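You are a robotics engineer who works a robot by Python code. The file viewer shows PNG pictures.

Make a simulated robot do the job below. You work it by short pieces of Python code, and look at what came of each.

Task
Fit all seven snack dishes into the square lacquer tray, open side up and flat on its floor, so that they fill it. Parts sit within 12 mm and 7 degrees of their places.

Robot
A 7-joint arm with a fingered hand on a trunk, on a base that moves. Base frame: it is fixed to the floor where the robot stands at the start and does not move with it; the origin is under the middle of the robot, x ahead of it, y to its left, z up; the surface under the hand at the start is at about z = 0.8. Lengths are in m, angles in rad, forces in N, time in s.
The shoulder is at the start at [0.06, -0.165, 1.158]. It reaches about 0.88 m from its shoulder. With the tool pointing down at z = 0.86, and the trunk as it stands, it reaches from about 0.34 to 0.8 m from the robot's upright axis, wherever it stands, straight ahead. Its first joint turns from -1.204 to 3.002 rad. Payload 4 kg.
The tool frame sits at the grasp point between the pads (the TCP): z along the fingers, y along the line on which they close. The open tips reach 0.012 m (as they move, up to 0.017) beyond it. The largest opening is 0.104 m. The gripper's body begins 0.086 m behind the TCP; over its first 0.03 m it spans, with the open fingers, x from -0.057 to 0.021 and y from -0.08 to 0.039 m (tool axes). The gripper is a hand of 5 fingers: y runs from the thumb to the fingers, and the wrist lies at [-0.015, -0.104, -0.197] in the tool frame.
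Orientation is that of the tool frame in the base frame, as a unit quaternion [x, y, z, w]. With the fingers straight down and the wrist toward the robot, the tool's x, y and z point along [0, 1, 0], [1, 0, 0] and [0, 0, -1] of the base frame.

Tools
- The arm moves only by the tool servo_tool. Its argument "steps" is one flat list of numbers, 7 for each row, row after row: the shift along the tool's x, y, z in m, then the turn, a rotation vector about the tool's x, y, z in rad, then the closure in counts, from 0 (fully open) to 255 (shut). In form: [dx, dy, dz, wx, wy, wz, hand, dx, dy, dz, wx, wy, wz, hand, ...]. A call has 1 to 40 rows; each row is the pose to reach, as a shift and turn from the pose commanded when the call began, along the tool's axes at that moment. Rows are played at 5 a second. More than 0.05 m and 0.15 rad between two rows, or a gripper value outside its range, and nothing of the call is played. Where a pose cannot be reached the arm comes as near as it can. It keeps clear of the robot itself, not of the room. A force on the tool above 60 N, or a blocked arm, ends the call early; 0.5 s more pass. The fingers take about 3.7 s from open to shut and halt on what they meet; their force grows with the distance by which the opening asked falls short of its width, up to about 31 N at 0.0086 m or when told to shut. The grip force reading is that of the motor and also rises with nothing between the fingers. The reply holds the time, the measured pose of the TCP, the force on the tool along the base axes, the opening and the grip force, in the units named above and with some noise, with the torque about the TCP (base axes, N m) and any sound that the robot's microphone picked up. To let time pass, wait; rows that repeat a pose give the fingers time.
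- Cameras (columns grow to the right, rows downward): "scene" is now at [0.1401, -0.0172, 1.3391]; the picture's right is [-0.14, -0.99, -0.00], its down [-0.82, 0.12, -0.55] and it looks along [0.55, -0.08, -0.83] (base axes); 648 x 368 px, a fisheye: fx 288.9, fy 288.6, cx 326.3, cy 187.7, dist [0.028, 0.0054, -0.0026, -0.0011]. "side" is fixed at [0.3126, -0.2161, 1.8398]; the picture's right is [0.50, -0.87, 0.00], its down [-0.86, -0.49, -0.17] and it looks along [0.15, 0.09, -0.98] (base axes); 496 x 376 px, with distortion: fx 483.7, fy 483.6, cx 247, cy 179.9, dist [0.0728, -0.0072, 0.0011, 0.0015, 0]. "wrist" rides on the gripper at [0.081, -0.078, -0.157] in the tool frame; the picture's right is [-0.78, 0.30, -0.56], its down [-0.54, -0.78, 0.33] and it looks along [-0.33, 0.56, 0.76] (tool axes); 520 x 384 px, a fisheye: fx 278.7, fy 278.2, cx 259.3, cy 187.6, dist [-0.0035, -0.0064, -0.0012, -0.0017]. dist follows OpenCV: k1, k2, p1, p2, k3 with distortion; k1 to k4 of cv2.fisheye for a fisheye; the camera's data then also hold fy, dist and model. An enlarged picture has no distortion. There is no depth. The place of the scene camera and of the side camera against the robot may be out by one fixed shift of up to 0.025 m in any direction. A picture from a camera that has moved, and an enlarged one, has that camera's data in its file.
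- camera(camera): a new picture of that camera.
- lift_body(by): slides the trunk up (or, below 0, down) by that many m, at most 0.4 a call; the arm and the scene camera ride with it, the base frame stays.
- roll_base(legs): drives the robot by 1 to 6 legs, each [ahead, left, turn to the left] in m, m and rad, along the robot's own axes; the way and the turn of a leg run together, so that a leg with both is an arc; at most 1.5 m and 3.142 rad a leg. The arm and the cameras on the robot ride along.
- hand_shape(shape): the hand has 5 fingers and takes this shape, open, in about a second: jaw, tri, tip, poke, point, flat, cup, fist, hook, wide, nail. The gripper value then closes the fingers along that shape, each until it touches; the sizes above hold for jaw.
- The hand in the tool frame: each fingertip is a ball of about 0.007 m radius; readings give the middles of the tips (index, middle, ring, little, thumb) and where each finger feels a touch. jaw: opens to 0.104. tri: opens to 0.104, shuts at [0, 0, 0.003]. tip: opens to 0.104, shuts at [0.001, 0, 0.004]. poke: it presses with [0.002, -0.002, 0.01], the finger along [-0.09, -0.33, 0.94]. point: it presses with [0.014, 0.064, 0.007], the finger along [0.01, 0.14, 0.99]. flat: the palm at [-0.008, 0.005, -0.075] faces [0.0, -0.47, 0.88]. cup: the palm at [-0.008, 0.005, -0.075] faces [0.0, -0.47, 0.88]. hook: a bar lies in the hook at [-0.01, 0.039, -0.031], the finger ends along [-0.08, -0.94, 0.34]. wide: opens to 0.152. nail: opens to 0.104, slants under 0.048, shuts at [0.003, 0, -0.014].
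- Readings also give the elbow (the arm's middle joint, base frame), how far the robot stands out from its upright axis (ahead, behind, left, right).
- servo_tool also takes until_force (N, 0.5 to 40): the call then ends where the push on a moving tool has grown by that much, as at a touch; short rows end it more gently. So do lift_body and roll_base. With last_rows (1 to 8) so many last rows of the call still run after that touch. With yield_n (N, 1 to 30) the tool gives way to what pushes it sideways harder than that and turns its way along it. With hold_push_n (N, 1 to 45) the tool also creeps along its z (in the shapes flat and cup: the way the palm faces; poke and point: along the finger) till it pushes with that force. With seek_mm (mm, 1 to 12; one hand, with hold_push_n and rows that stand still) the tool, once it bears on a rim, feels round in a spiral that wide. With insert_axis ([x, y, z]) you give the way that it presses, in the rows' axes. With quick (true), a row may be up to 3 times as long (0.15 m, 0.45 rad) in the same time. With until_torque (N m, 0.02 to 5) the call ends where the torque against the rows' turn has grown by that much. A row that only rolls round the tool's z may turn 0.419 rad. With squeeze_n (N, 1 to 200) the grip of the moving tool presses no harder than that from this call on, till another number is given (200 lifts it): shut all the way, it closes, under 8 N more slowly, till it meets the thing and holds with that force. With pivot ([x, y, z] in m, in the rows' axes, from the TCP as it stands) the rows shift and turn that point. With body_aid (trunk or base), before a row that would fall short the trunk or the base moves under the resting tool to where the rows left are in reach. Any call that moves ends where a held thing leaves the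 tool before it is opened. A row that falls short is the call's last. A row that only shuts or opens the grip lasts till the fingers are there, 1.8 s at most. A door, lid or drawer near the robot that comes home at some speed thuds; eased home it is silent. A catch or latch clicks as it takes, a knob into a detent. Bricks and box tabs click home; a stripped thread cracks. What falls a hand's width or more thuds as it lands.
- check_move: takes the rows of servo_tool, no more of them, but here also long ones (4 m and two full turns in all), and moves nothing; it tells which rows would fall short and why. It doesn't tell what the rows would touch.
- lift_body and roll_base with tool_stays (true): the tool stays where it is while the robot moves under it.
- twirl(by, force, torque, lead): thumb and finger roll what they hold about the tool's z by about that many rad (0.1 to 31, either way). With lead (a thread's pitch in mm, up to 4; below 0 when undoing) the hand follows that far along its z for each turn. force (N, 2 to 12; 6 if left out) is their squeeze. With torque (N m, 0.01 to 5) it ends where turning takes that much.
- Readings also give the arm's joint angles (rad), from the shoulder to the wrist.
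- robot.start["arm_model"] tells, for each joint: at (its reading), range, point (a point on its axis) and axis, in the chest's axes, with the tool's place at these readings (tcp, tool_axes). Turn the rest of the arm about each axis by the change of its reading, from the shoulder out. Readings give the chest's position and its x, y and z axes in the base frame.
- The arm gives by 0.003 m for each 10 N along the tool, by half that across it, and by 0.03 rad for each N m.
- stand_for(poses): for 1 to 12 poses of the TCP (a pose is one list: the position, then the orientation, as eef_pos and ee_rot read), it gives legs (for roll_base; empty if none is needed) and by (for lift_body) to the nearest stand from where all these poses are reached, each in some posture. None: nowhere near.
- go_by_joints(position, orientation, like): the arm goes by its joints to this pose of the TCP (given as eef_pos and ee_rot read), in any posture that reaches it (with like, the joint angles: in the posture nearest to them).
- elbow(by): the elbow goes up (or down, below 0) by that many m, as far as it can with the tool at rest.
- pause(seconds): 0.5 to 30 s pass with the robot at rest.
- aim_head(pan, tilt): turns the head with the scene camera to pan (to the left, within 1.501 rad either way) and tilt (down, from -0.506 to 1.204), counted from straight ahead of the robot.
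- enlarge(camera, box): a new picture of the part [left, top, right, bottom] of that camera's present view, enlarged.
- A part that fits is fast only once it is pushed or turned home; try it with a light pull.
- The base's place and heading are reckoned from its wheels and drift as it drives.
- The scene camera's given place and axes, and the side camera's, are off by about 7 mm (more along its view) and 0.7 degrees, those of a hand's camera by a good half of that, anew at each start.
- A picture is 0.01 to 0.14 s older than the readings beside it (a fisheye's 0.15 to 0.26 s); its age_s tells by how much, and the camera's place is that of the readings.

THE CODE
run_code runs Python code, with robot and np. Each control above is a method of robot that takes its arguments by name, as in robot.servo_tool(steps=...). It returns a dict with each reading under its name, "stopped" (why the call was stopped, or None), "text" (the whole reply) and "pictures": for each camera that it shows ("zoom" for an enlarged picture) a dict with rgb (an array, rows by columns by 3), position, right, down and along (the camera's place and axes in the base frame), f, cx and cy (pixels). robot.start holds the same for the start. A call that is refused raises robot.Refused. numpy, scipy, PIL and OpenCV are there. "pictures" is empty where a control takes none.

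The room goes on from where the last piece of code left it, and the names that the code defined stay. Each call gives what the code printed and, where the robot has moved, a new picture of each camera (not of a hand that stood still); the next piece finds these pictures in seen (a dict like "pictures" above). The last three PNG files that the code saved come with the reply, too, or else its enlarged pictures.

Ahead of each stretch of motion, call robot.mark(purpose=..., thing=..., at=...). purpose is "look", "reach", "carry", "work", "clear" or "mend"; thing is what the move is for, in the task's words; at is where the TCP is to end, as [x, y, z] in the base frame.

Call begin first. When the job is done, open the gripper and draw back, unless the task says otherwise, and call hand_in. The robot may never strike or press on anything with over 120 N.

Request:
begin()

```text
The code runs in /workdir/runs/start0.
time_s: 0.0
eef_pos: [0.4546, -0.2576, 1.0253]
ee_rot: [0.707, 0.707, 0.0, 0.0]
contact_force: [-0.9, -0.1, -0.8]
wrist_torque: [0.01, -0.05, 0.04]
gripper_width: 0.1035
grasp_force: 0.1
shape: jaw
fingertips: [[0.0061, 0.0581, 0.0029], [-0.0114, 0.059, 0.0037], [-0.0284, 0.0592, 0.0003], [-0.043, 0.0564, -0.0194], [-0.0004, -0.0596, 0.0022]]
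joint angles: [-0.159, 2.143, 0.134, 2.276, 1.384, -0.757, 1.065]
elbow: [0.1077, -0.4487, 1.3386]
trunk travel left (down, up): [-0.653, 0.257]
robot x, y, heading: [-0.0029, 0.0004, 0.0]
stands out: [0.53, 0.24, 0.24, 0.535]
chest position: [0.002, -0.0028, 1.1577]
chest axes: [[1.0, 0.0, -0.0014], [0.0, 1.0, 0.0033], [0.0014, -0.0033, 1.0]]
head pan, tilt: [-0.145, 0.983]
at 0 s; pictures: scene, wrist, side
```

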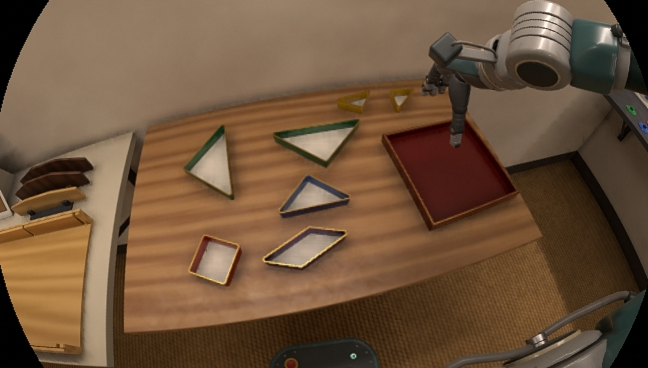

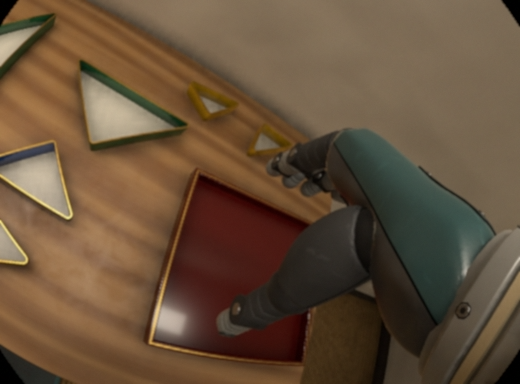

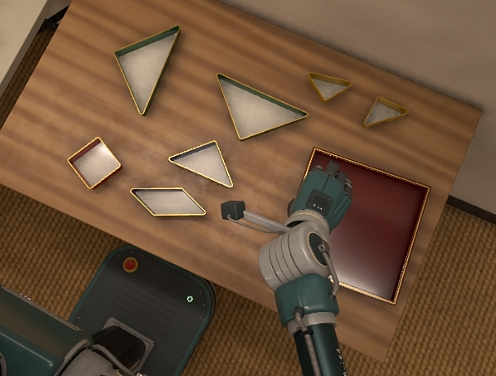

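```python
import cv2, json
from PIL import Image
print(robot.start.keys())
for k,v in robot.start['pictures'].items():
    print(k,{a:(b if a!='rgb' else b.shape) for a,b in v.items()})
print(robot.start['arm_model'])
print(robot.start['text'])
r=robot.enlarge(camera='side',box=[50,10,250,160])
print({a:(b if a!='rgb' else b.shape) for a,b in r['pictures']['zoom'].items()})
print(r['text'])
```

```text
dict_keys(['stopped', 'text', 'time_s', 'eef_pos', 'ee_rot', 'contact_force', 'wrist_torque', 'gripper_width', 'grasp_force', 'shape', 'fingertips', 'joint angles', 'elbow', 'trunk travel left (down, up)', 'robot x, y, heading', 'stands out', 'chest position', 'chest axes', 'head pan, tilt', 'pictures', 'arm_model'])
scene {'position': array([ 0.1401, -0.0172,  1.3391]), 'right': array([-0.1439, -0.9896, -0.003 ]), 'down': array([-0.8241,  0.1215, -0.5532]), 'along': array([ 0.5478, -0.0771, -0.833 ]), 'f': 288.9, 'cx': 326.3, 'cy': 187.7, 'fy': 288.6, 'dist': array([ 0.028 ,  0.0054, -0.0026, -0.0011]), 'model': 'fisheye', 'age_s': 0.217, 'rgb': (368, 648, 3)}
wrist {'position': array([ 0.3757, -0.1764,  1.1837]), 'right': array([ 0.2975, -0.7765,  0.5555]), 'down': array([-0.7764, -0.5354, -0.3327]), 'along': array([ 0.5557, -0.3323, -0.7621]), 'f': 278.7, 'cx': 259.3, 'cy': 187.6, 'fy': 278.2, 'dist': array([-0.0035, -0.0064, -0.0012, -0.0017]), 'model': 'fisheye', 'age_s': 0.174, 'rgb': (384, 520, 3)}
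side {'position': array([ 0.3126, -0.2161,  1.8398]), 'right': array([ 0.4958, -0.8684,  0.    ]), 'down': array([-0.8554, -0.4884, -0.1726]), 'along': array([ 0.1499,  0.0856, -0.985 ]), 'f': 483.7, 'cx': 247.0, 'cy': 179.9, 'fy': 483.6, 'dist': array([ 0.0728, -0.0072,  0.0011,  0.0015,  0.    ]), 'model': 'radial', 'age_s': 0.088, 'rgb': (376, 496, 3)}
{'at': [-0.1583, 2.14344, 0.13491, 2.27626, 1.38492, -0.75782, 1.06517], 'range': [[-1.15192, 2.96706], [-0.40143, 2.56563], [-2.56563, 2.56563], [0.03491, 2.51327], [-2.86234, 2.86234], [-2.00713, 2.00713], [-3.00197, 3.00197]], 'point': [[0.0584, -0.0912, 0.0003], [0.0584, -0.1612, 0.0005], [0.067, -0.2468, 0.0554], [0.1071, -0.4449, 0.1825], [0.1933, -0.3954, 0.1511], [0.3465, -0.265, 0.068], [0.3796, -0.2652, 0.0241]], 'axis': [[0.0, -1.0, 0.0033], [-0.9877, 0.0005, 0.1563], [0.0847, -0.8387, 0.5379], [-0.0027, 0.5396, 0.8419], [0.7036, 0.5992, -0.3818], [0.6978, -0.4814, 0.5304], [0.6032, -0.0044, -0.7976]], 'slides': [False, False, False, False, False, False, False], 'tcp': [0.4512, -0.2511, -0.1292], 'tool_axes': [[0.0, 1.0, -0.0055], [1.0, 0.0, 0.0018], [0.0018, -0.0055, -1.0]]}
time_s: 0.0
eef_pos: [0.4546, -0.2576, 1.0253]
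ee_rot: [0.707, 0.707, 0.0, 0.0]
contact_force: [-0.9, -0.1, -0.8]
wrist_torque: [0.01, -0.05, 0.04]
gripper_width: 0.1035
grasp_force: 0.1
shape: jaw
fingertips: [[0.0061, 0.0581, 0.0029], [-0.0114, 0.059, 0.0037], [-0.0284, 0.0592, 0.0003], [-0.043, 0.0564, -0.0194], [-0.0004, -0.0596, 0.0022]]
joint angles: [-0.159, 2.143, 0.134, 2.276, 1.384, -0.757, 1.065]
elbow: [0.1077, -0.4487, 1.3386]
trunk travel left (down, up): [-0.653, 0.257]
robot x, y, heading: [-0.0029, 0.0004, 0.0]
stands out: [0.53, 0.24, 0.24, 0.535]
chest position: [0.002, -0.0028, 1.1577]
chest axes: [[1.0, 0.0, -0.0014], [0.0, 1.0, 0.0033], [0.0014, -0.0033, 1.0]]
head pan, tilt: [-0.145, 0.983]
{'position': array([ 0.3126, -0.2161,  1.8398]), 'right': array([ 0.4958, -0.8684,  0.    ]), 'down': array([-0.8554, -0.4884, -0.1726]), 'along': array([ 0.1499,  0.0856, -0.985 ]), 'f': 1211.3, 'cx': 488.4, 'cy': 423.5, 'age_s': 0.088, 'rgb': (375, 496, 3)}
2.50 times; it has an f, cx and cy of its own
at 0 s; pictures: 002_zoom.png
```

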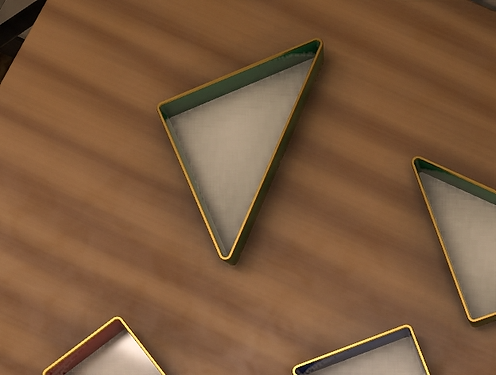

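```python
Z={}
def zoom(cam,cx,cy,w):
    W,H={'side':(496,376),'scene':(648,368),'wrist':(520,384)}[cam]
    h=w*H/W
    l=min(max(cx-w/2,0),W-w); t=min(max(cy-h/2,0),H-h)
    r=robot.enlarge(camera=cam,box=[int(round(l)),int(round(t)),int(round(l+w)),int(round(t+h))])
    return r['pictures']['zoom']
sideb={'L1':(147,70,130),'L2':(262,106,110),'S1':(329,86,83),'S2':(385,111,83),'SQ':(95,162,83),'M':(202,164,83),'P':(168,201,90),'T':(370,225,220)}
for k,b in sideb.items(): Z['side',k]=zoom('side',*b)
sceneb={'L1':(210,162,150),'L2':(317,142,110),'S1':(354,101,108),'S2':(400,100,108),'SQ':(215,260,108),'M':(314,197,108),'P':(305,247,108),'T':(450,175,210)}
for k,b in sceneb.items(): Z['scene',k]=zoom('scene',*b)
def montage(ims,cols,fn):
    h=max(i.shape[0] for i in ims); w=max(i.shape[1] for i in ims)
    rows=(len(ims)+cols-1)//cols
    M=np.zeros((rows*h,cols*w,3),np.uint8)
    for n,i in enumerate(ims):
        M[(n//cols)*h:(n//cols)*h+i.shape[0],(n%cols)*w:(n%cols)*w+i.shape[1]]=i
    Image.fromarray(M).save(fn)
montage([Z['side',k]['rgb'] for k in sideb],3,'a.png')
montage([Z['scene',k]['rgb'] for k in sceneb],2,'b.png')
for k,v in Z.items(): print(k,v['rgb'].shape,v['f'],v['cx'],v['cy'],v['along'])
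```

```text
('side', 'L1') (375, 496, 3) 1860.2 629.7 607.3 [ 0.1499  0.0856 -0.985 ]
('side', 'L2') (375, 496, 3) 2169.0 181.0 518.1 [ 0.1499  0.0856 -0.985 ]
('side', 'S1') (375, 496, 3) 2936.7 -246.8 754.8 [ 0.1499  0.0856 -0.985 ]
('side', 'S2') (375, 496, 3) 2940.6 -582.8 603.7 [ 0.1499  0.0856 -0.985 ]
('side', 'SQ') (375, 496, 3) 2936.7 1164.2 296.1 [ 0.1499  0.0856 -0.985 ]
('side', 'M') (375, 496, 3) 2859.1 513.5 281.5 [ 0.1499  0.0856 -0.985 ]
('side', 'P') (375, 496, 3) 2671.6 683.0 71.3 [ 0.1499  0.0856 -0.985 ]
('side', 'T') (375, 496, 3) 1098.7 -26.5 85.9 [ 0.1499  0.0856 -0.985 ]
('scene', 'L1') (648, 648, 3) 1015.0 793.8 431.6 [ 0.5478 -0.0771 -0.833 ]
('scene', 'L2') (648, 648, 3) 1644.4 379.7 592.8 [ 0.5478 -0.0771 -0.833 ]
('scene', 'S1') (648, 648, 3) 1611.6 154.6 837.2 [ 0.5478 -0.0771 -0.833 ]
('scene', 'S2') (648, 648, 3) 1510.9 -104.8 824.4 [ 0.5478 -0.0771 -0.833 ]
('scene', 'SQ') (648, 648, 3) 1396.0 929.7 -68.7 [ 0.5478 -0.0771 -0.833 ]
('scene', 'M') (648, 648, 3) 1702.4 399.1 267.2 [ 0.5478 -0.0771 -0.833 ]
('scene', 'P') (648, 648, 3) 1653.8 454.2 -30.1 [ 0.5478 -0.0771 -0.833 ]
('scene', 'T') (648, 648, 3) 685.8 -44.6 363.4 [ 0.5478 -0.0771 -0.833 ]
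at 0 s; pictures: a.png
```

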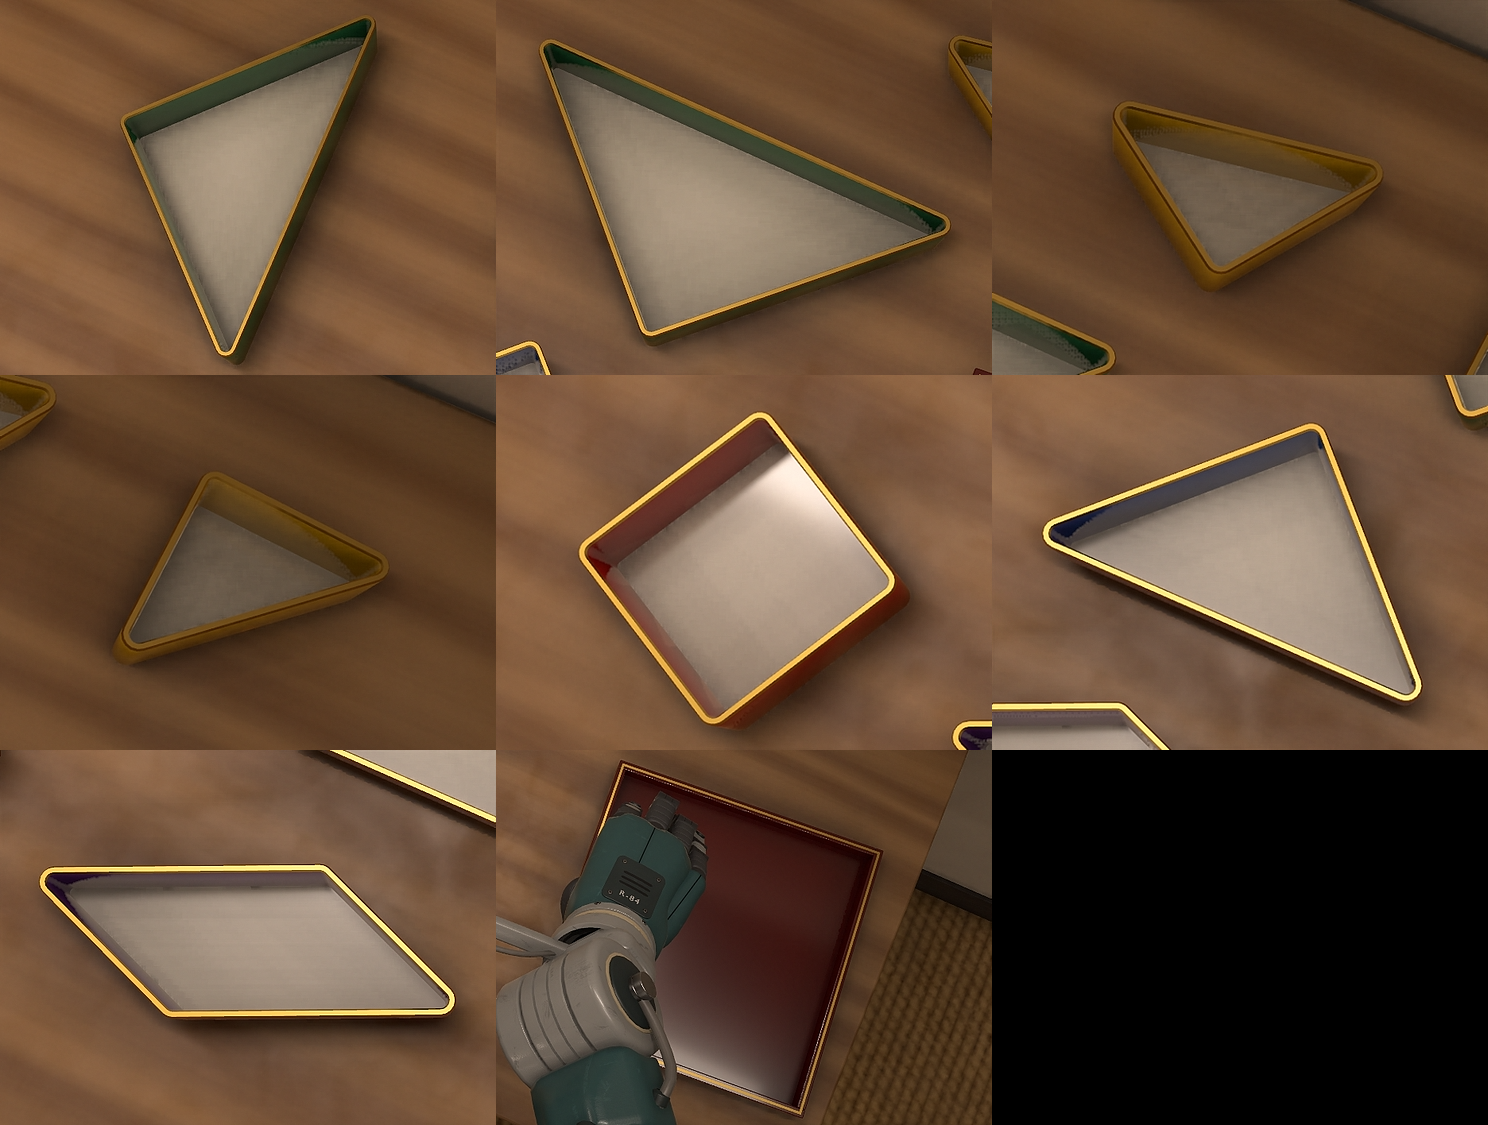

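View /workdir/runs/start0/b.png

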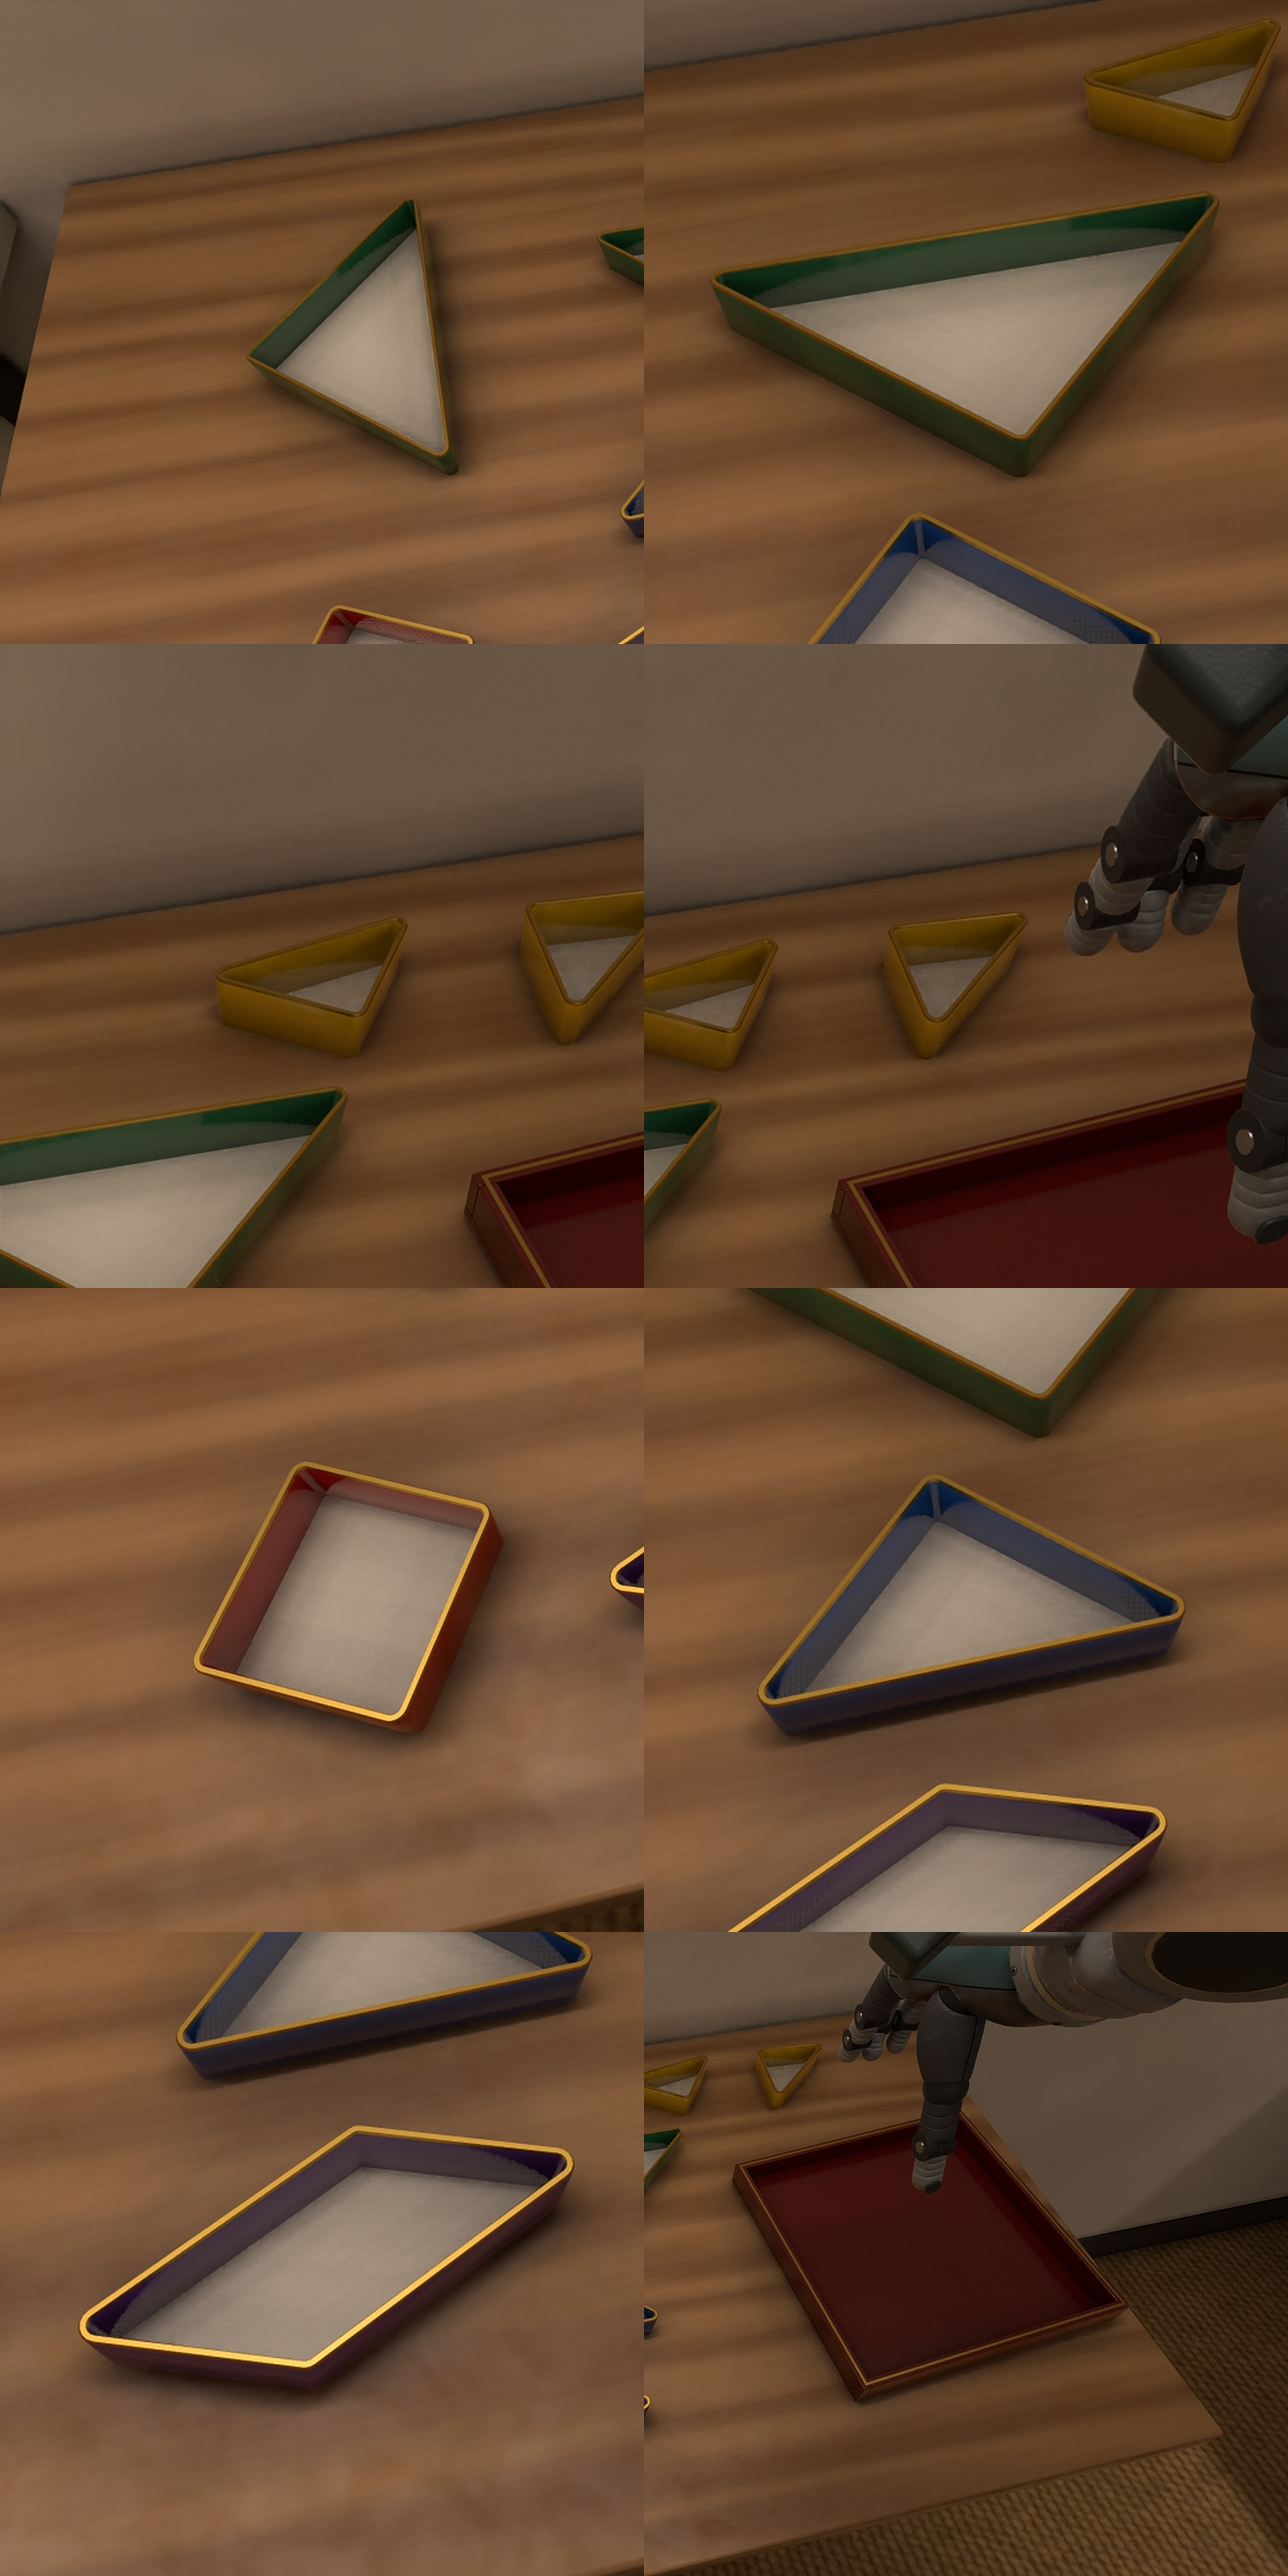

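```python
wristb={'L2':(132,105,140),'S1':(212,102,87),'S2':(268,142,87),'M':(45,180,100),'T':(230,265,280),'Ta':(197,175,87),'Tb':(152,338,87),'Tc':(300,350,87)}
for k,b in wristb.items(): Z['wrist',k]=zoom('wrist',*b)
for k,b in {'Ta':(318,152,83),'Tb':(428,190,83),'Tc':(395,298,83)}.items(): Z['side',k]=zoom('side',*b)
for k,b in {'Ta':(388,140,108),'Tb':(432,222,108),'Tc':(512,192,108)}.items(): Z['scene',k]=zoom('scene',*b)
montage([Z['wrist',k]['rgb'] for k in wristb],3,'a.png')
montage([Z[c,k]['rgb'] for c in ['side','scene'] for k in ['Ta','Tb','Tc']],3,'b.png')
```

```text
at 0 s; pictures: a.png, b.png
```

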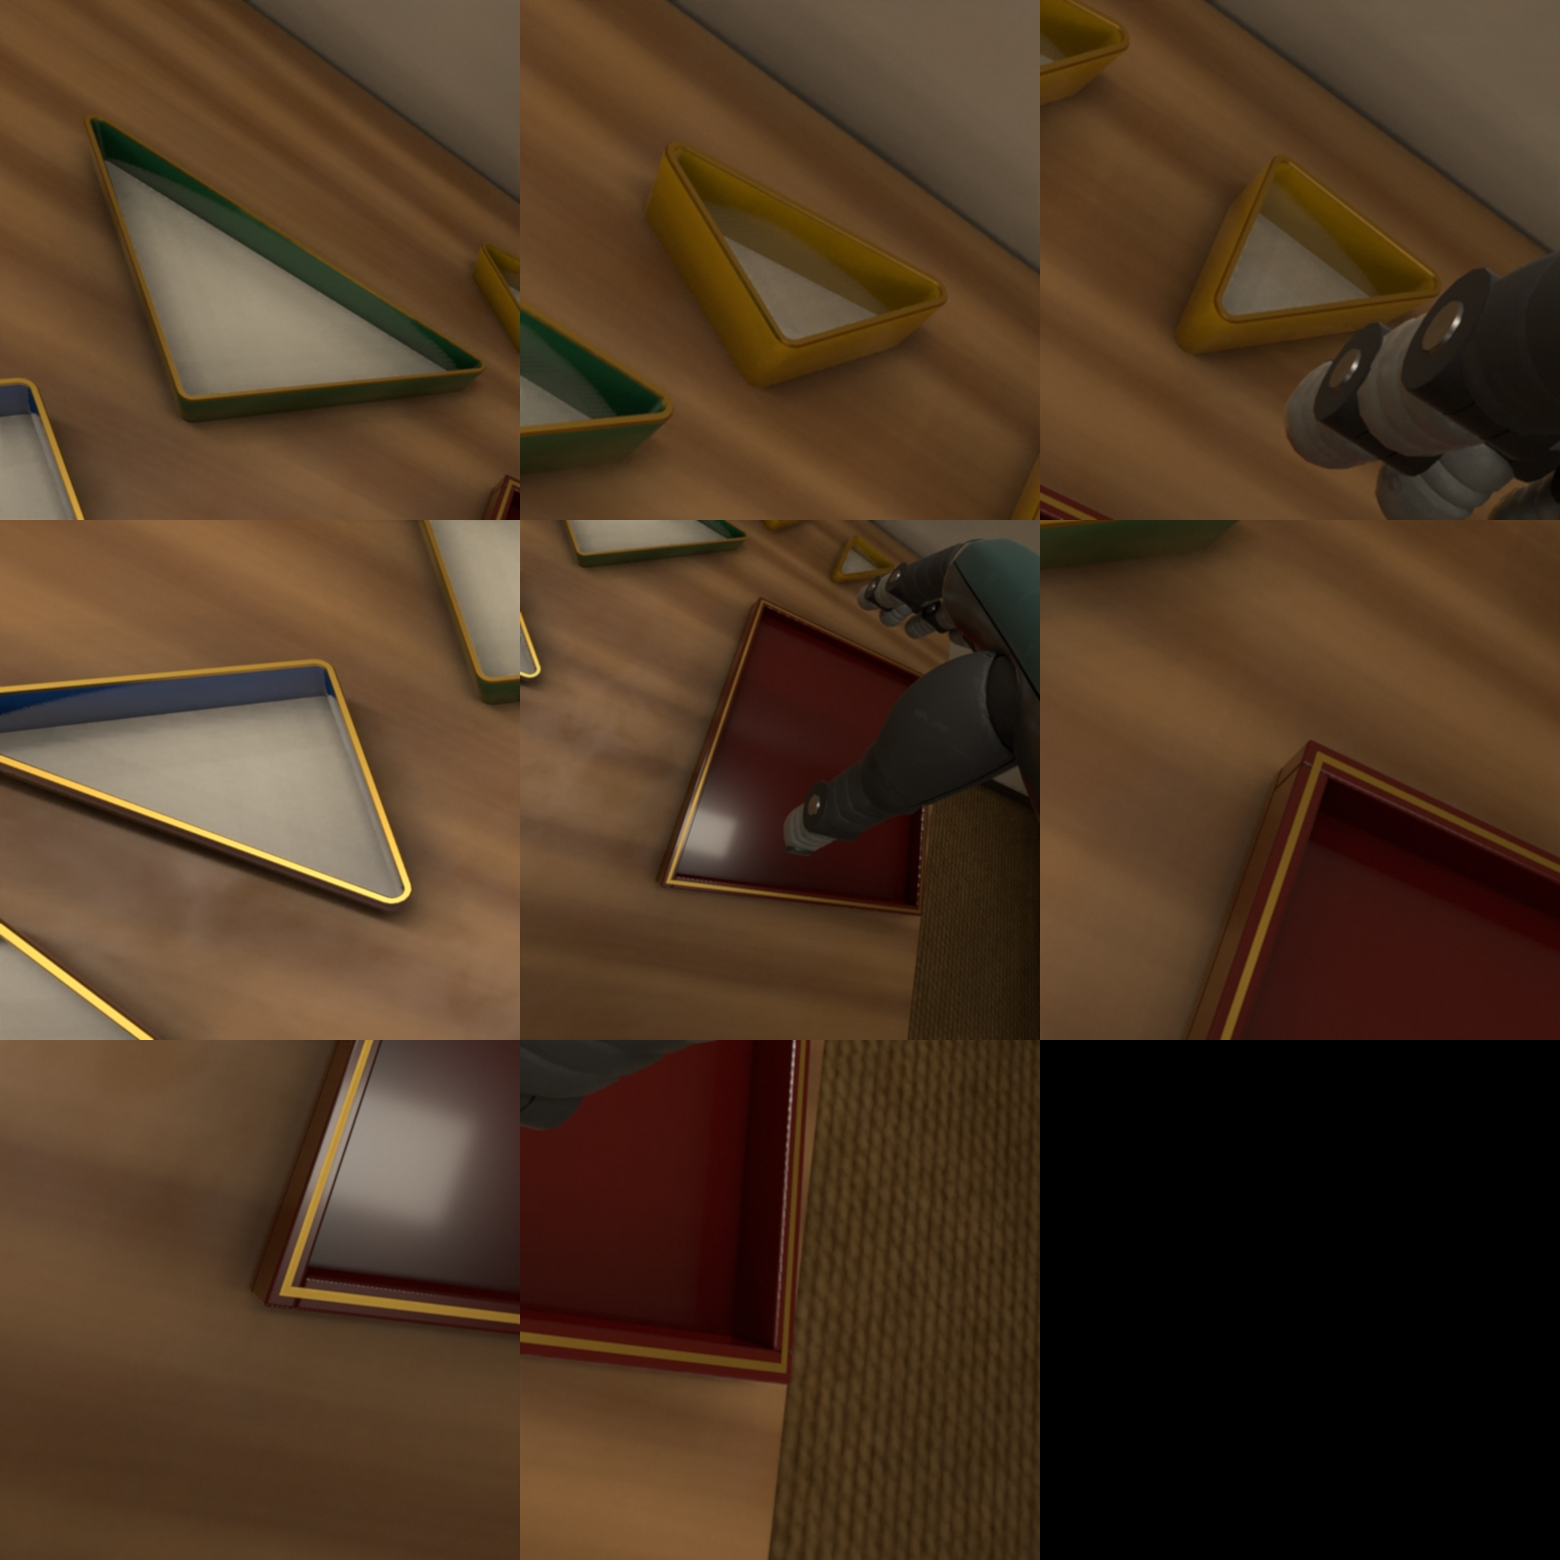

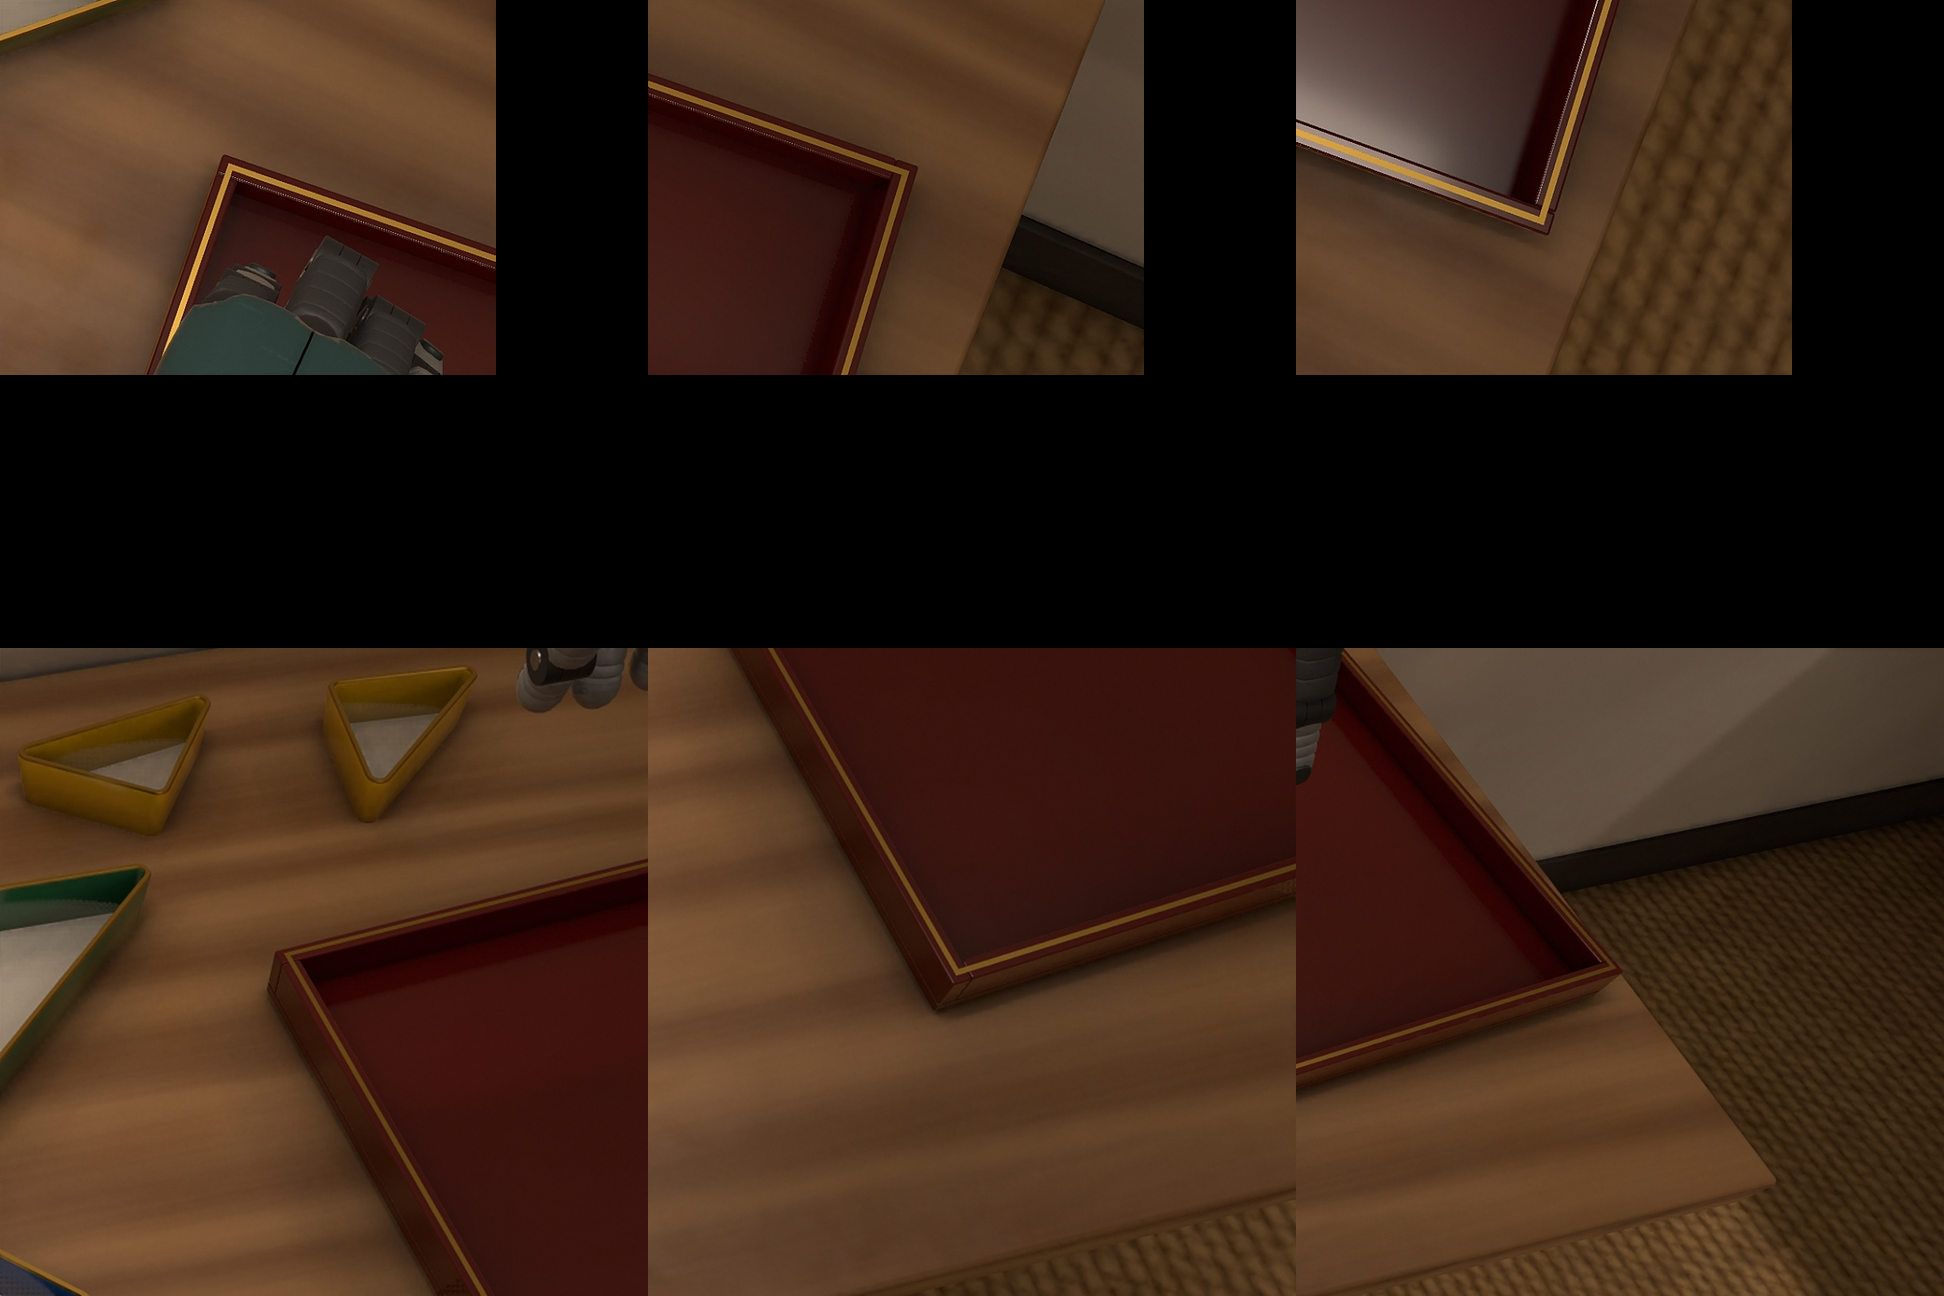

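```python
from scipy.spatial.transform import Rotation as Rot
from scipy.optimize import least_squares
from scipy.ndimage import map_coordinates, gaussian_filter1d
np.set_printoptions(precision=4,suppress=True,linewidth=150)
def camRT(p,corr=None):
    R=np.array([p['right'],p['down'],p['along']]).T
    U,_,Vt=np.linalg.svd(R); R=U@Vt
    t=np.array(p['position'],float)
    if corr is not None:   # correction in camera axes
        t=t+R@corr[:3]; R=R@Rot.from_rotvec(corr[3:6]).as_matrix()
    return R,t
def proj(p,P,corr=None):
    R,t=camRT(p,corr); q=(np.atleast_2d(P)-t)@R
    x=q[:,0]/q[:,2]; y=q[:,1]/q[:,2]
    m=p.get('model')
    if m=='fisheye':
        r=np.hypot(x,y)+1e-12; th=np.arctan(r); k=p['dist']
        td=th*(1+k[0]*th**2+k[1]*th**4+k[2]*th**6+k[3]*th**8); x=x*td/r; y=y*td/r
    elif m=='radial':
        k=p['dist']; r2=x*x+y*y; s=1+k[0]*r2+k[1]*r2**2+k[4]*r2**3
        x,y=x*s+2*k[2]*x*y+k[3]*(r2+2*x*x), y*s+k[2]*(r2+2*y*y)+2*k[3]*x*y
    return np.stack([p['cx']+p['f']*x,p['cy']+p.get('fy',p['f'])*y],1)
def ray(p,uv,corr=None):
    R,t=camRT(p,corr); uv=np.atleast_2d(uv).astype(float)
    assert p.get('model') is None
    d=np.stack([(uv[:,0]-p['cx'])/p['f'],(uv[:,1]-p['cy'])/p['f'],np.ones(len(uv))],1)@R.T
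    return t,d/np.linalg.norm(d,axis=1,keepdims=True)
def onz(p,uv,z,corr=None):
    t,d=ray(p,uv,corr); return t+d*((z-t[2])/d[:,2])[:,None]
def tri(obs):
    A=np.zeros((3,3));b=np.zeros(3);L=[]
    for o in obs:
        t,d=ray(*o); d=d[0]; M=np.eye(3)-np.outer(d,d); A+=M;b+=M@t;L.append((M,t))
    X=np.linalg.solve(A,b); return X,np.array([np.linalg.norm(M@(X-t)) for M,t in L])
# tray gold line corners
TC={'A':[(Z['side','Ta'],(231,167)),(Z['scene','Ta'],(287,957-648)),(Z['wrist','Ta'],(1320-1040,758-520))],
'B':[(Z['side','Tb'],(905-648,173))],
'C':[(Z['side','Tc'],(1543-1296,221)),(Z['scene','Tc'],(1611-1296,967-648)),(Z['wrist','Tc'],(783-520,1368-1040))],
'D':[(Z['scene','Tb'],(958-648,972-648)),(Z['wrist','Tb'],(286,1291-1040))]}
for k,o in TC.items():
    if len(o)>1: print(k,*tri(o))
    for oo in o: print('   ',onz(*oo,0.825)[0])
sidec={'L1':[(124,122),(226,354),(371,19)],'L2':[(152,333),(452,226),(51,42)],'S1':[(225,269),(389,172),(128,106)],'S2':[(212,100),(128,268),(386,194)],
'SQ':[(264,39),(86,176),(216,346),(397,207)],'M':[(325,52),(54,158),(421,322)],'P':[(43,126),(169,264),(452,257),(326,117)]}
for k,c in sidec.items():
    P=onz(Z['side',k],c,0.828); print(k,P[:,:2].round(4).tolist(),np.linalg.norm(P-np.roll(P,-1,0),axis=1))
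s=1296/1288
print(*tri([(Z['side','M'],(325,52)),(Z['scene','M'],(934*s-648,1477*s-1296)),(Z['wrist','M'],(327,663-520))]))
print(*tri([(Z['side','L2'],(152,333)),(Z['scene','L2'],(1022*s-648,436*s)),(Z['wrist','L2'],(185,397))]))
```

```text
A [ 0.5916 -0.2231  0.844 ] [0.0031 0.0022 0.0051]
    [ 0.599  -0.2208  0.825 ]
    [ 0.6118 -0.2307  0.825 ]
    [ 0.5988 -0.2288  0.825 ]
    [ 0.6425 -0.4683  0.825 ]
C [ 0.3902 -0.5063  0.8438] [0.0032 0.0011 0.0026]
    [ 0.3949 -0.5116  0.825 ]
    [ 0.3991 -0.526   0.825 ]
    [ 0.3884 -0.5234  0.825 ]
D [ 0.3486 -0.2645  0.8421] [0.0019 0.0019]
    [ 0.3564 -0.271   0.825 ]
    [ 0.3464 -0.2708  0.825 ]
L1 [[0.5691, 0.2673], [0.4797, 0.1423], [0.6948, 0.1763]] [0.1537 0.2178 0.1552]
L2 [[0.5381, -0.0713], [0.6567, -0.171], [0.6416, 0.0455]] [0.1549 0.217  0.156 ]
S1 [[0.7051, -0.1877], [0.767, -0.222], [0.7423, -0.1278]] [0.0707 0.0974 0.0705]
S2 [[0.7684, -0.2854], [0.6977, -0.288], [0.7679, -0.3556]] [0.0708 0.0975 0.0701]
SQ [[0.3885, 0.1955], [0.3155, 0.223], [0.2873, 0.1502], [0.3604, 0.1219]] [0.078  0.0781 0.0785 0.0788]
M [[0.5062, -0.0264], [0.4235, 0.0388], [0.4373, -0.1067]] [0.1053 0.1461 0.1058]
P [[0.3265, 0.0742], [0.3053, 0.0045], [0.3609, -0.0875], [0.3833, -0.0182]] [0.0729 0.1074 0.0729 0.1084]
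[ 0.5049 -0.0307  0.8386] [0.0024 0.0028 0.0039]
[ 0.5351 -0.0751  0.8405] [0.002  0.0034 0.0048]
at 0 s; pictures: none, as the robot has not moved
```

```python
def crop(p,c,w=60,s=6,gain=1.0):
    im=p['rgb']; x,y=int(c[0]-w/2),int(c[1]-w/2)
    im=np.pad(im,((100,100),(100,100),(0,0)))[y+100:y+100+w,x+100:x+100+w]
    im=np.clip(im*float(gain),0,255).astype(np.uint8)
    return cv2.resize(im,None,fx=s,fy=s,interpolation=cv2.INTER_CUBIC)
montage([crop(Z['scene','M'],(140,415),90,5,1.4),crop(Z['scene','L2'],(380,445),90,5,1.6),crop(Z['scene','S1'],(360,380),90,5,1.8),
crop(Z['side','SQ'],(397,207),90,5),crop(Z['side','S1'],(225,260),90,5,1.6),crop(Z['wrist','S1'],(265,345),90,5,1.8),
crop(Z['wrist','Ta'],(280,260),90,5,1.8),crop(Z['scene','Ta'],(300,325),90,5,2),crop(Z['scene','Tb'],(310,325),90,5,2)],3,'a.png')
```

```text
at 0 s; pictures: a.png
```

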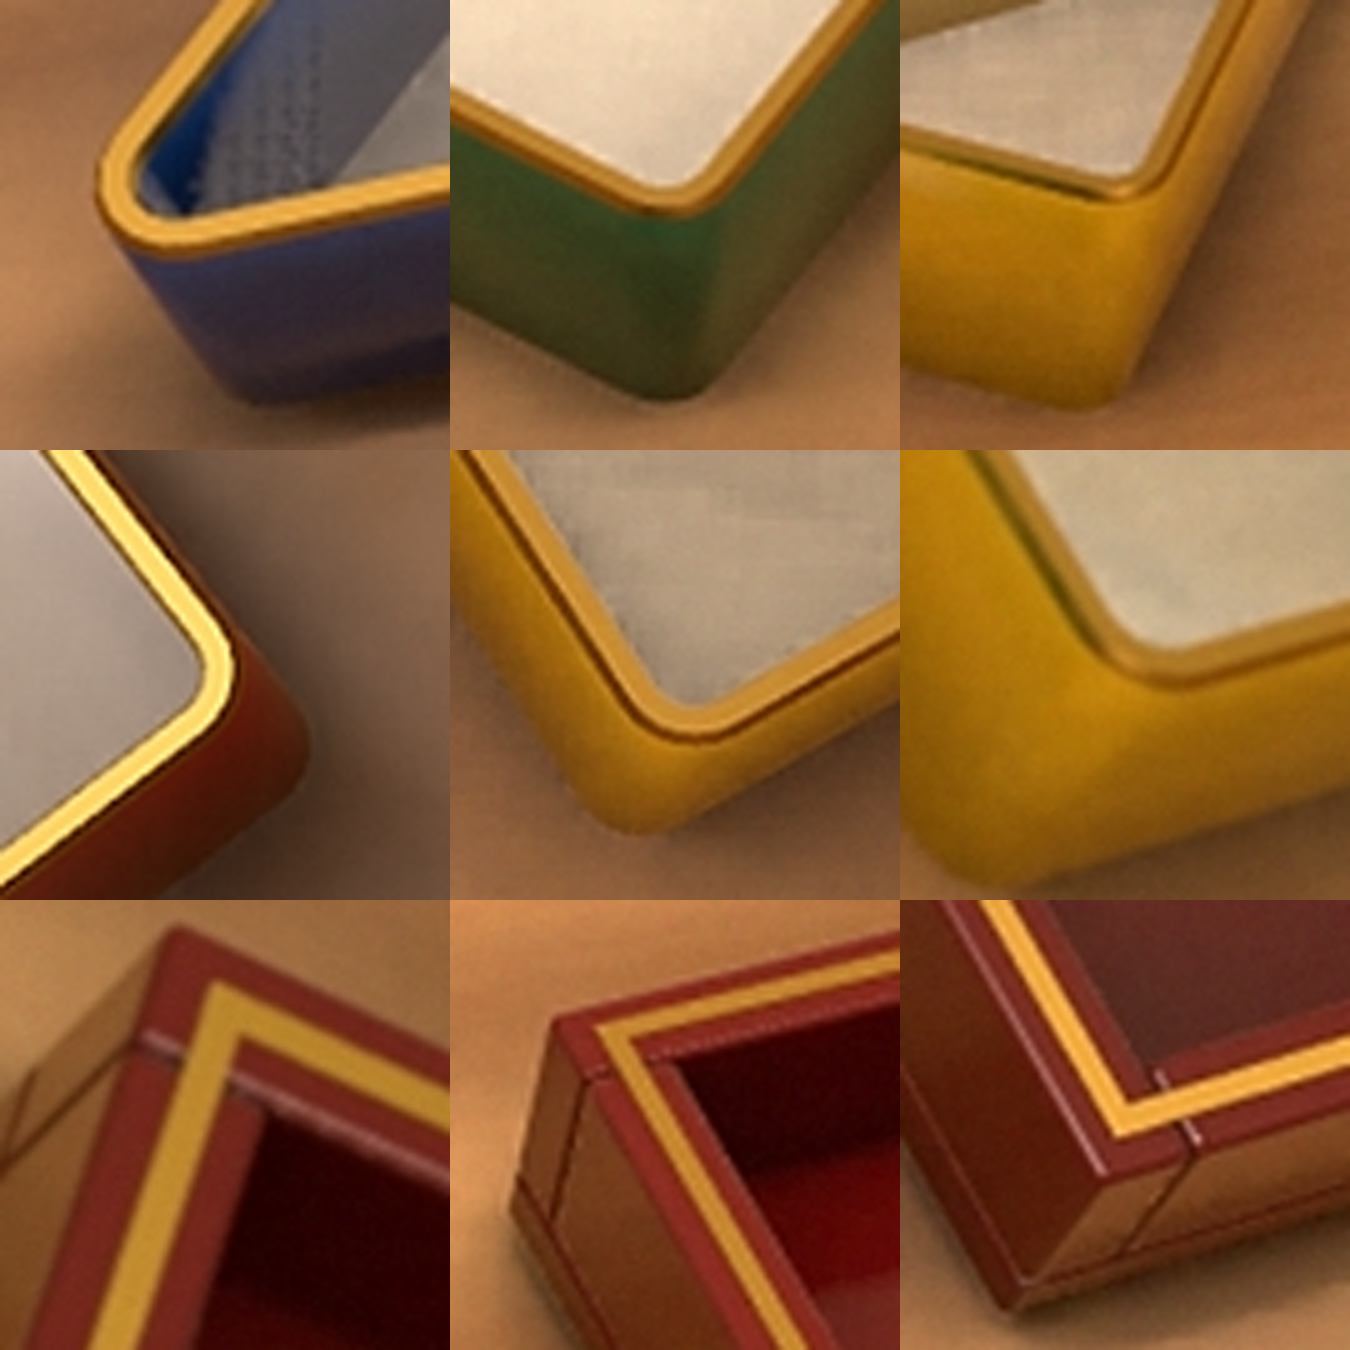

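```python
def inset(P,d):
    n=len(P); out=[]
    E=np.roll(P,-1,0)-P; E=E/np.linalg.norm(E,axis=1,keepdims=True); N=np.stack([-E[:,1],E[:,0]],1)
    d=np.broadcast_to(d,(n,))
    for i in range(n):
        j=i-1; out.append(np.linalg.solve(np.array([N[i],N[j]]),[N[i]@P[i]+d[i],N[j]@P[j]+d[j]]))
    return np.array(out)
def cen(P): return P-P.mean(0)
q=np.sqrt(2)
def tr(a): return cen(np.array([[0,0],[a,0],[0,a]],float))
UNIT={'L1':tr(1/q),'L2':tr(1/q),'M':tr(.5),'S1':tr(q/4),'S2':tr(q/4),'SQ':cen(np.array([[0,0],[1,0],[1,1],[0,1.]])*q/4),
      'P':cen(np.array([[-.25,.25],[0,0],[.5,0],[.25,.25]])),'T':cen(np.array([[0,0],[1,0],[1,1],[0,1.]]))}
def R2(a): return np.array([[np.cos(a),-np.sin(a)],[np.sin(a),np.cos(a)]])
def place(P,pose): return P@R2(pose[2]).T+np.array(pose[:2])
def fit2(A,B):
    a=A-A.mean(0);b=B-B.mean(0); th=np.arctan2((a[:,0]*b[:,1]-a[:,1]*b[:,0]).sum(),(a*b).sum())
    return np.r_[B.mean(0)-R2(th)@A.mean(0),th]
def area(P): return .5*np.sum(P[:,0]*np.roll(P[:,1],-1)-P[:,1]*np.roll(P[:,0],-1))
def sc(x,y,i): return (x*s-648*(i%2),y*s-648*(i//2))
scenec={'L1':[sc(248,357,0),sc(446,456,0),sc(413,200,0)],'L2':[sc(1022,436,1),sc(1216,196,1),sc(713,277,1)],'S1':[sc(359,1014,2),sc(405,919,2),sc(217,974,2)],
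'S2':[sc(890,929,3),sc(931,1020,3),sc(1025,914,3)],'SQ':[sc(299,1465,4),sc(197,1666,4),sc(398,1717,4),sc(487,1507,4)],'M':[sc(933,1477,5),sc(763,1698,5),sc(1182,1608,5)],
'P':[sc(84,2329,6),sc(311,2364,6),sc(570,2161,6),sc(355,2129,6)]}
wristc={'L2':[(185,397),(482,367),(90,118)],'S1':[(265,342),(424,297),(150,146)],'S2':[(239,158),(180,315),(396,284)],'M':[(327,143),None,(404,378)]}
cams=['side','scene','wrist']
pts=[]
for k in sidec:
    for i in range(len(sidec[k])):
        o=[(0,Z['side',k],sidec[k][i]),(1,Z['scene',k],scenec[k][i])]
        if k in wristc and wristc[k][i]: o.append((2,Z['wrist',k],wristc[k][i]))
        pts.append((0,o))
ci={'A':[0,1,2],'C':[0,1,2],'D':[1,2]}
for k in ci: pts.append((1,[(c,)+o for c,o in zip(ci[k],TC[k])]))
sig=np.array([[.012,.012,.014,.008,.008,.008]]*2+[[.002,.002,.003,.004,.004,.004]])
def res(x):
    C=x[:18].reshape(3,6); r=[(C/sig).ravel()]
    for zi,o in pts:
        P=np.array([onz(p,uv,x[18+zi],C[c])[0,:2] for c,p,uv in o]); r.append(((P-P.mean(0))/.0006).ravel())
    return np.concatenate(r)
sol=least_squares(res,np.r_[np.zeros(18),.84,.84]); C0=sol.x[:18].reshape(3,6); zr,zt=sol.x[18:]
print(C0,zr,zt,np.std(sol.fun[18:]))
pose0={}
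for k in sidec:
    P=onz(Z['side',k],sidec[k],zr,C0[0])[:,:2]; pose0[k]=fit2(UNIT[k],P); print(k,area(P),pose0[k])
TP=np.array([onz(*TC['A'][0],zt,C0[0])[0,:2],onz(*TC['D'][0],zt,C0[1])[0,:2],onz(*TC['C'][0],zt,C0[0])[0,:2],onz(*TC['B'][0],zt,C0[0])[0,:2]])
pose0['T']=fit2(UNIT['T'],TP);print(TP,area(TP),np.linalg.norm(TP-np.roll(TP,-1,0),axis=1))
def sample(p,P,corr):
    uv=proj(p,P.reshape(-1,3),corr); H,W=p['rgb'].shape[:2]
    ok=(uv[:,0]>=0)&(uv[:,0]<=W-1)&(uv[:,1]>=0)&(uv[:,1]<=H-1)
    c=np.stack([map_coordinates(p['rgb'][:,:,i].astype(float),[uv[:,1],uv[:,0]],order=1) for i in range(3)],1)
    return c.reshape(P.shape),ok.reshape(P.shape[:-1])
def topview(p,corr,c,half,z,res=.0004):
    n=int(2*half/res); a=(np.arange(n)-n/2+.5)*res
    P=np.zeros((n,n,3)); P[...,0]=c[0]-a[:,None]; P[...,1]=c[1]-a[None,:]; P[...,2]=z
    im,ok=sample(p,P,corr); return np.clip(im*1.35,0,255).astype(np.uint8).copy()
def drawtop(im,P,c,half,res=.0004,col=(0,255,255)):
    n=im.shape[0]; uv=np.stack([(c[1]-P[:,1])/res+n/2-.5,(c[0]-P[:,0])/res+n/2-.5],1)
    cv2.polylines(im,[np.round(uv*16).astype(np.int32)],True,col,1,cv2.LINE_AA,4)
ims=[]
for k in sidec:
    im=topview(Z['side',k],C0[0],pose0[k],.13,zr,.0005); drawtop(im,place(inset(UNIT[k]*.24,.0025),pose0[k]),pose0[k],.13,.0005); ims.append(im)
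montage(ims,3,'a.png')
```

```text
[[ 0.0072 -0.0027  0.0107 -0.007  -0.0054  0.0077]
 [ 0.0112 -0.0095  0.0078 -0.0184 -0.0094  0.0017]
 [-0.0004  0.     -0.0012  0.0042  0.0003  0.0023]] 0.8447571934427519 0.8424539663250407 0.6851225264872892
L1 0.01125240631353084 [ 0.5745  0.1803 -2.2063]
L2 0.011363084479551887 [ 0.6027 -0.0736 -0.7217]
S1 0.002333950535615234 [ 0.7238 -0.1847 -0.5378]
S2 0.0023207787687728743 [ 0.7291 -0.3113 -3.1326]
SQ 0.005826476514287051 [0.3381 0.1607 2.7668]
M 0.005262036306493328 [ 0.4512 -0.0392  2.4446]
P 0.005608999592371957 [ 0.3428 -0.0142 -1.052 ]
[[ 0.5887 -0.2242]
 [ 0.3489 -0.2652]
 [ 0.389  -0.5054]
 [ 0.629  -0.4644]] 0.05926862210501803 [0.2433 0.2434 0.2436 0.2436]
at 0 s; pictures: a.png
```

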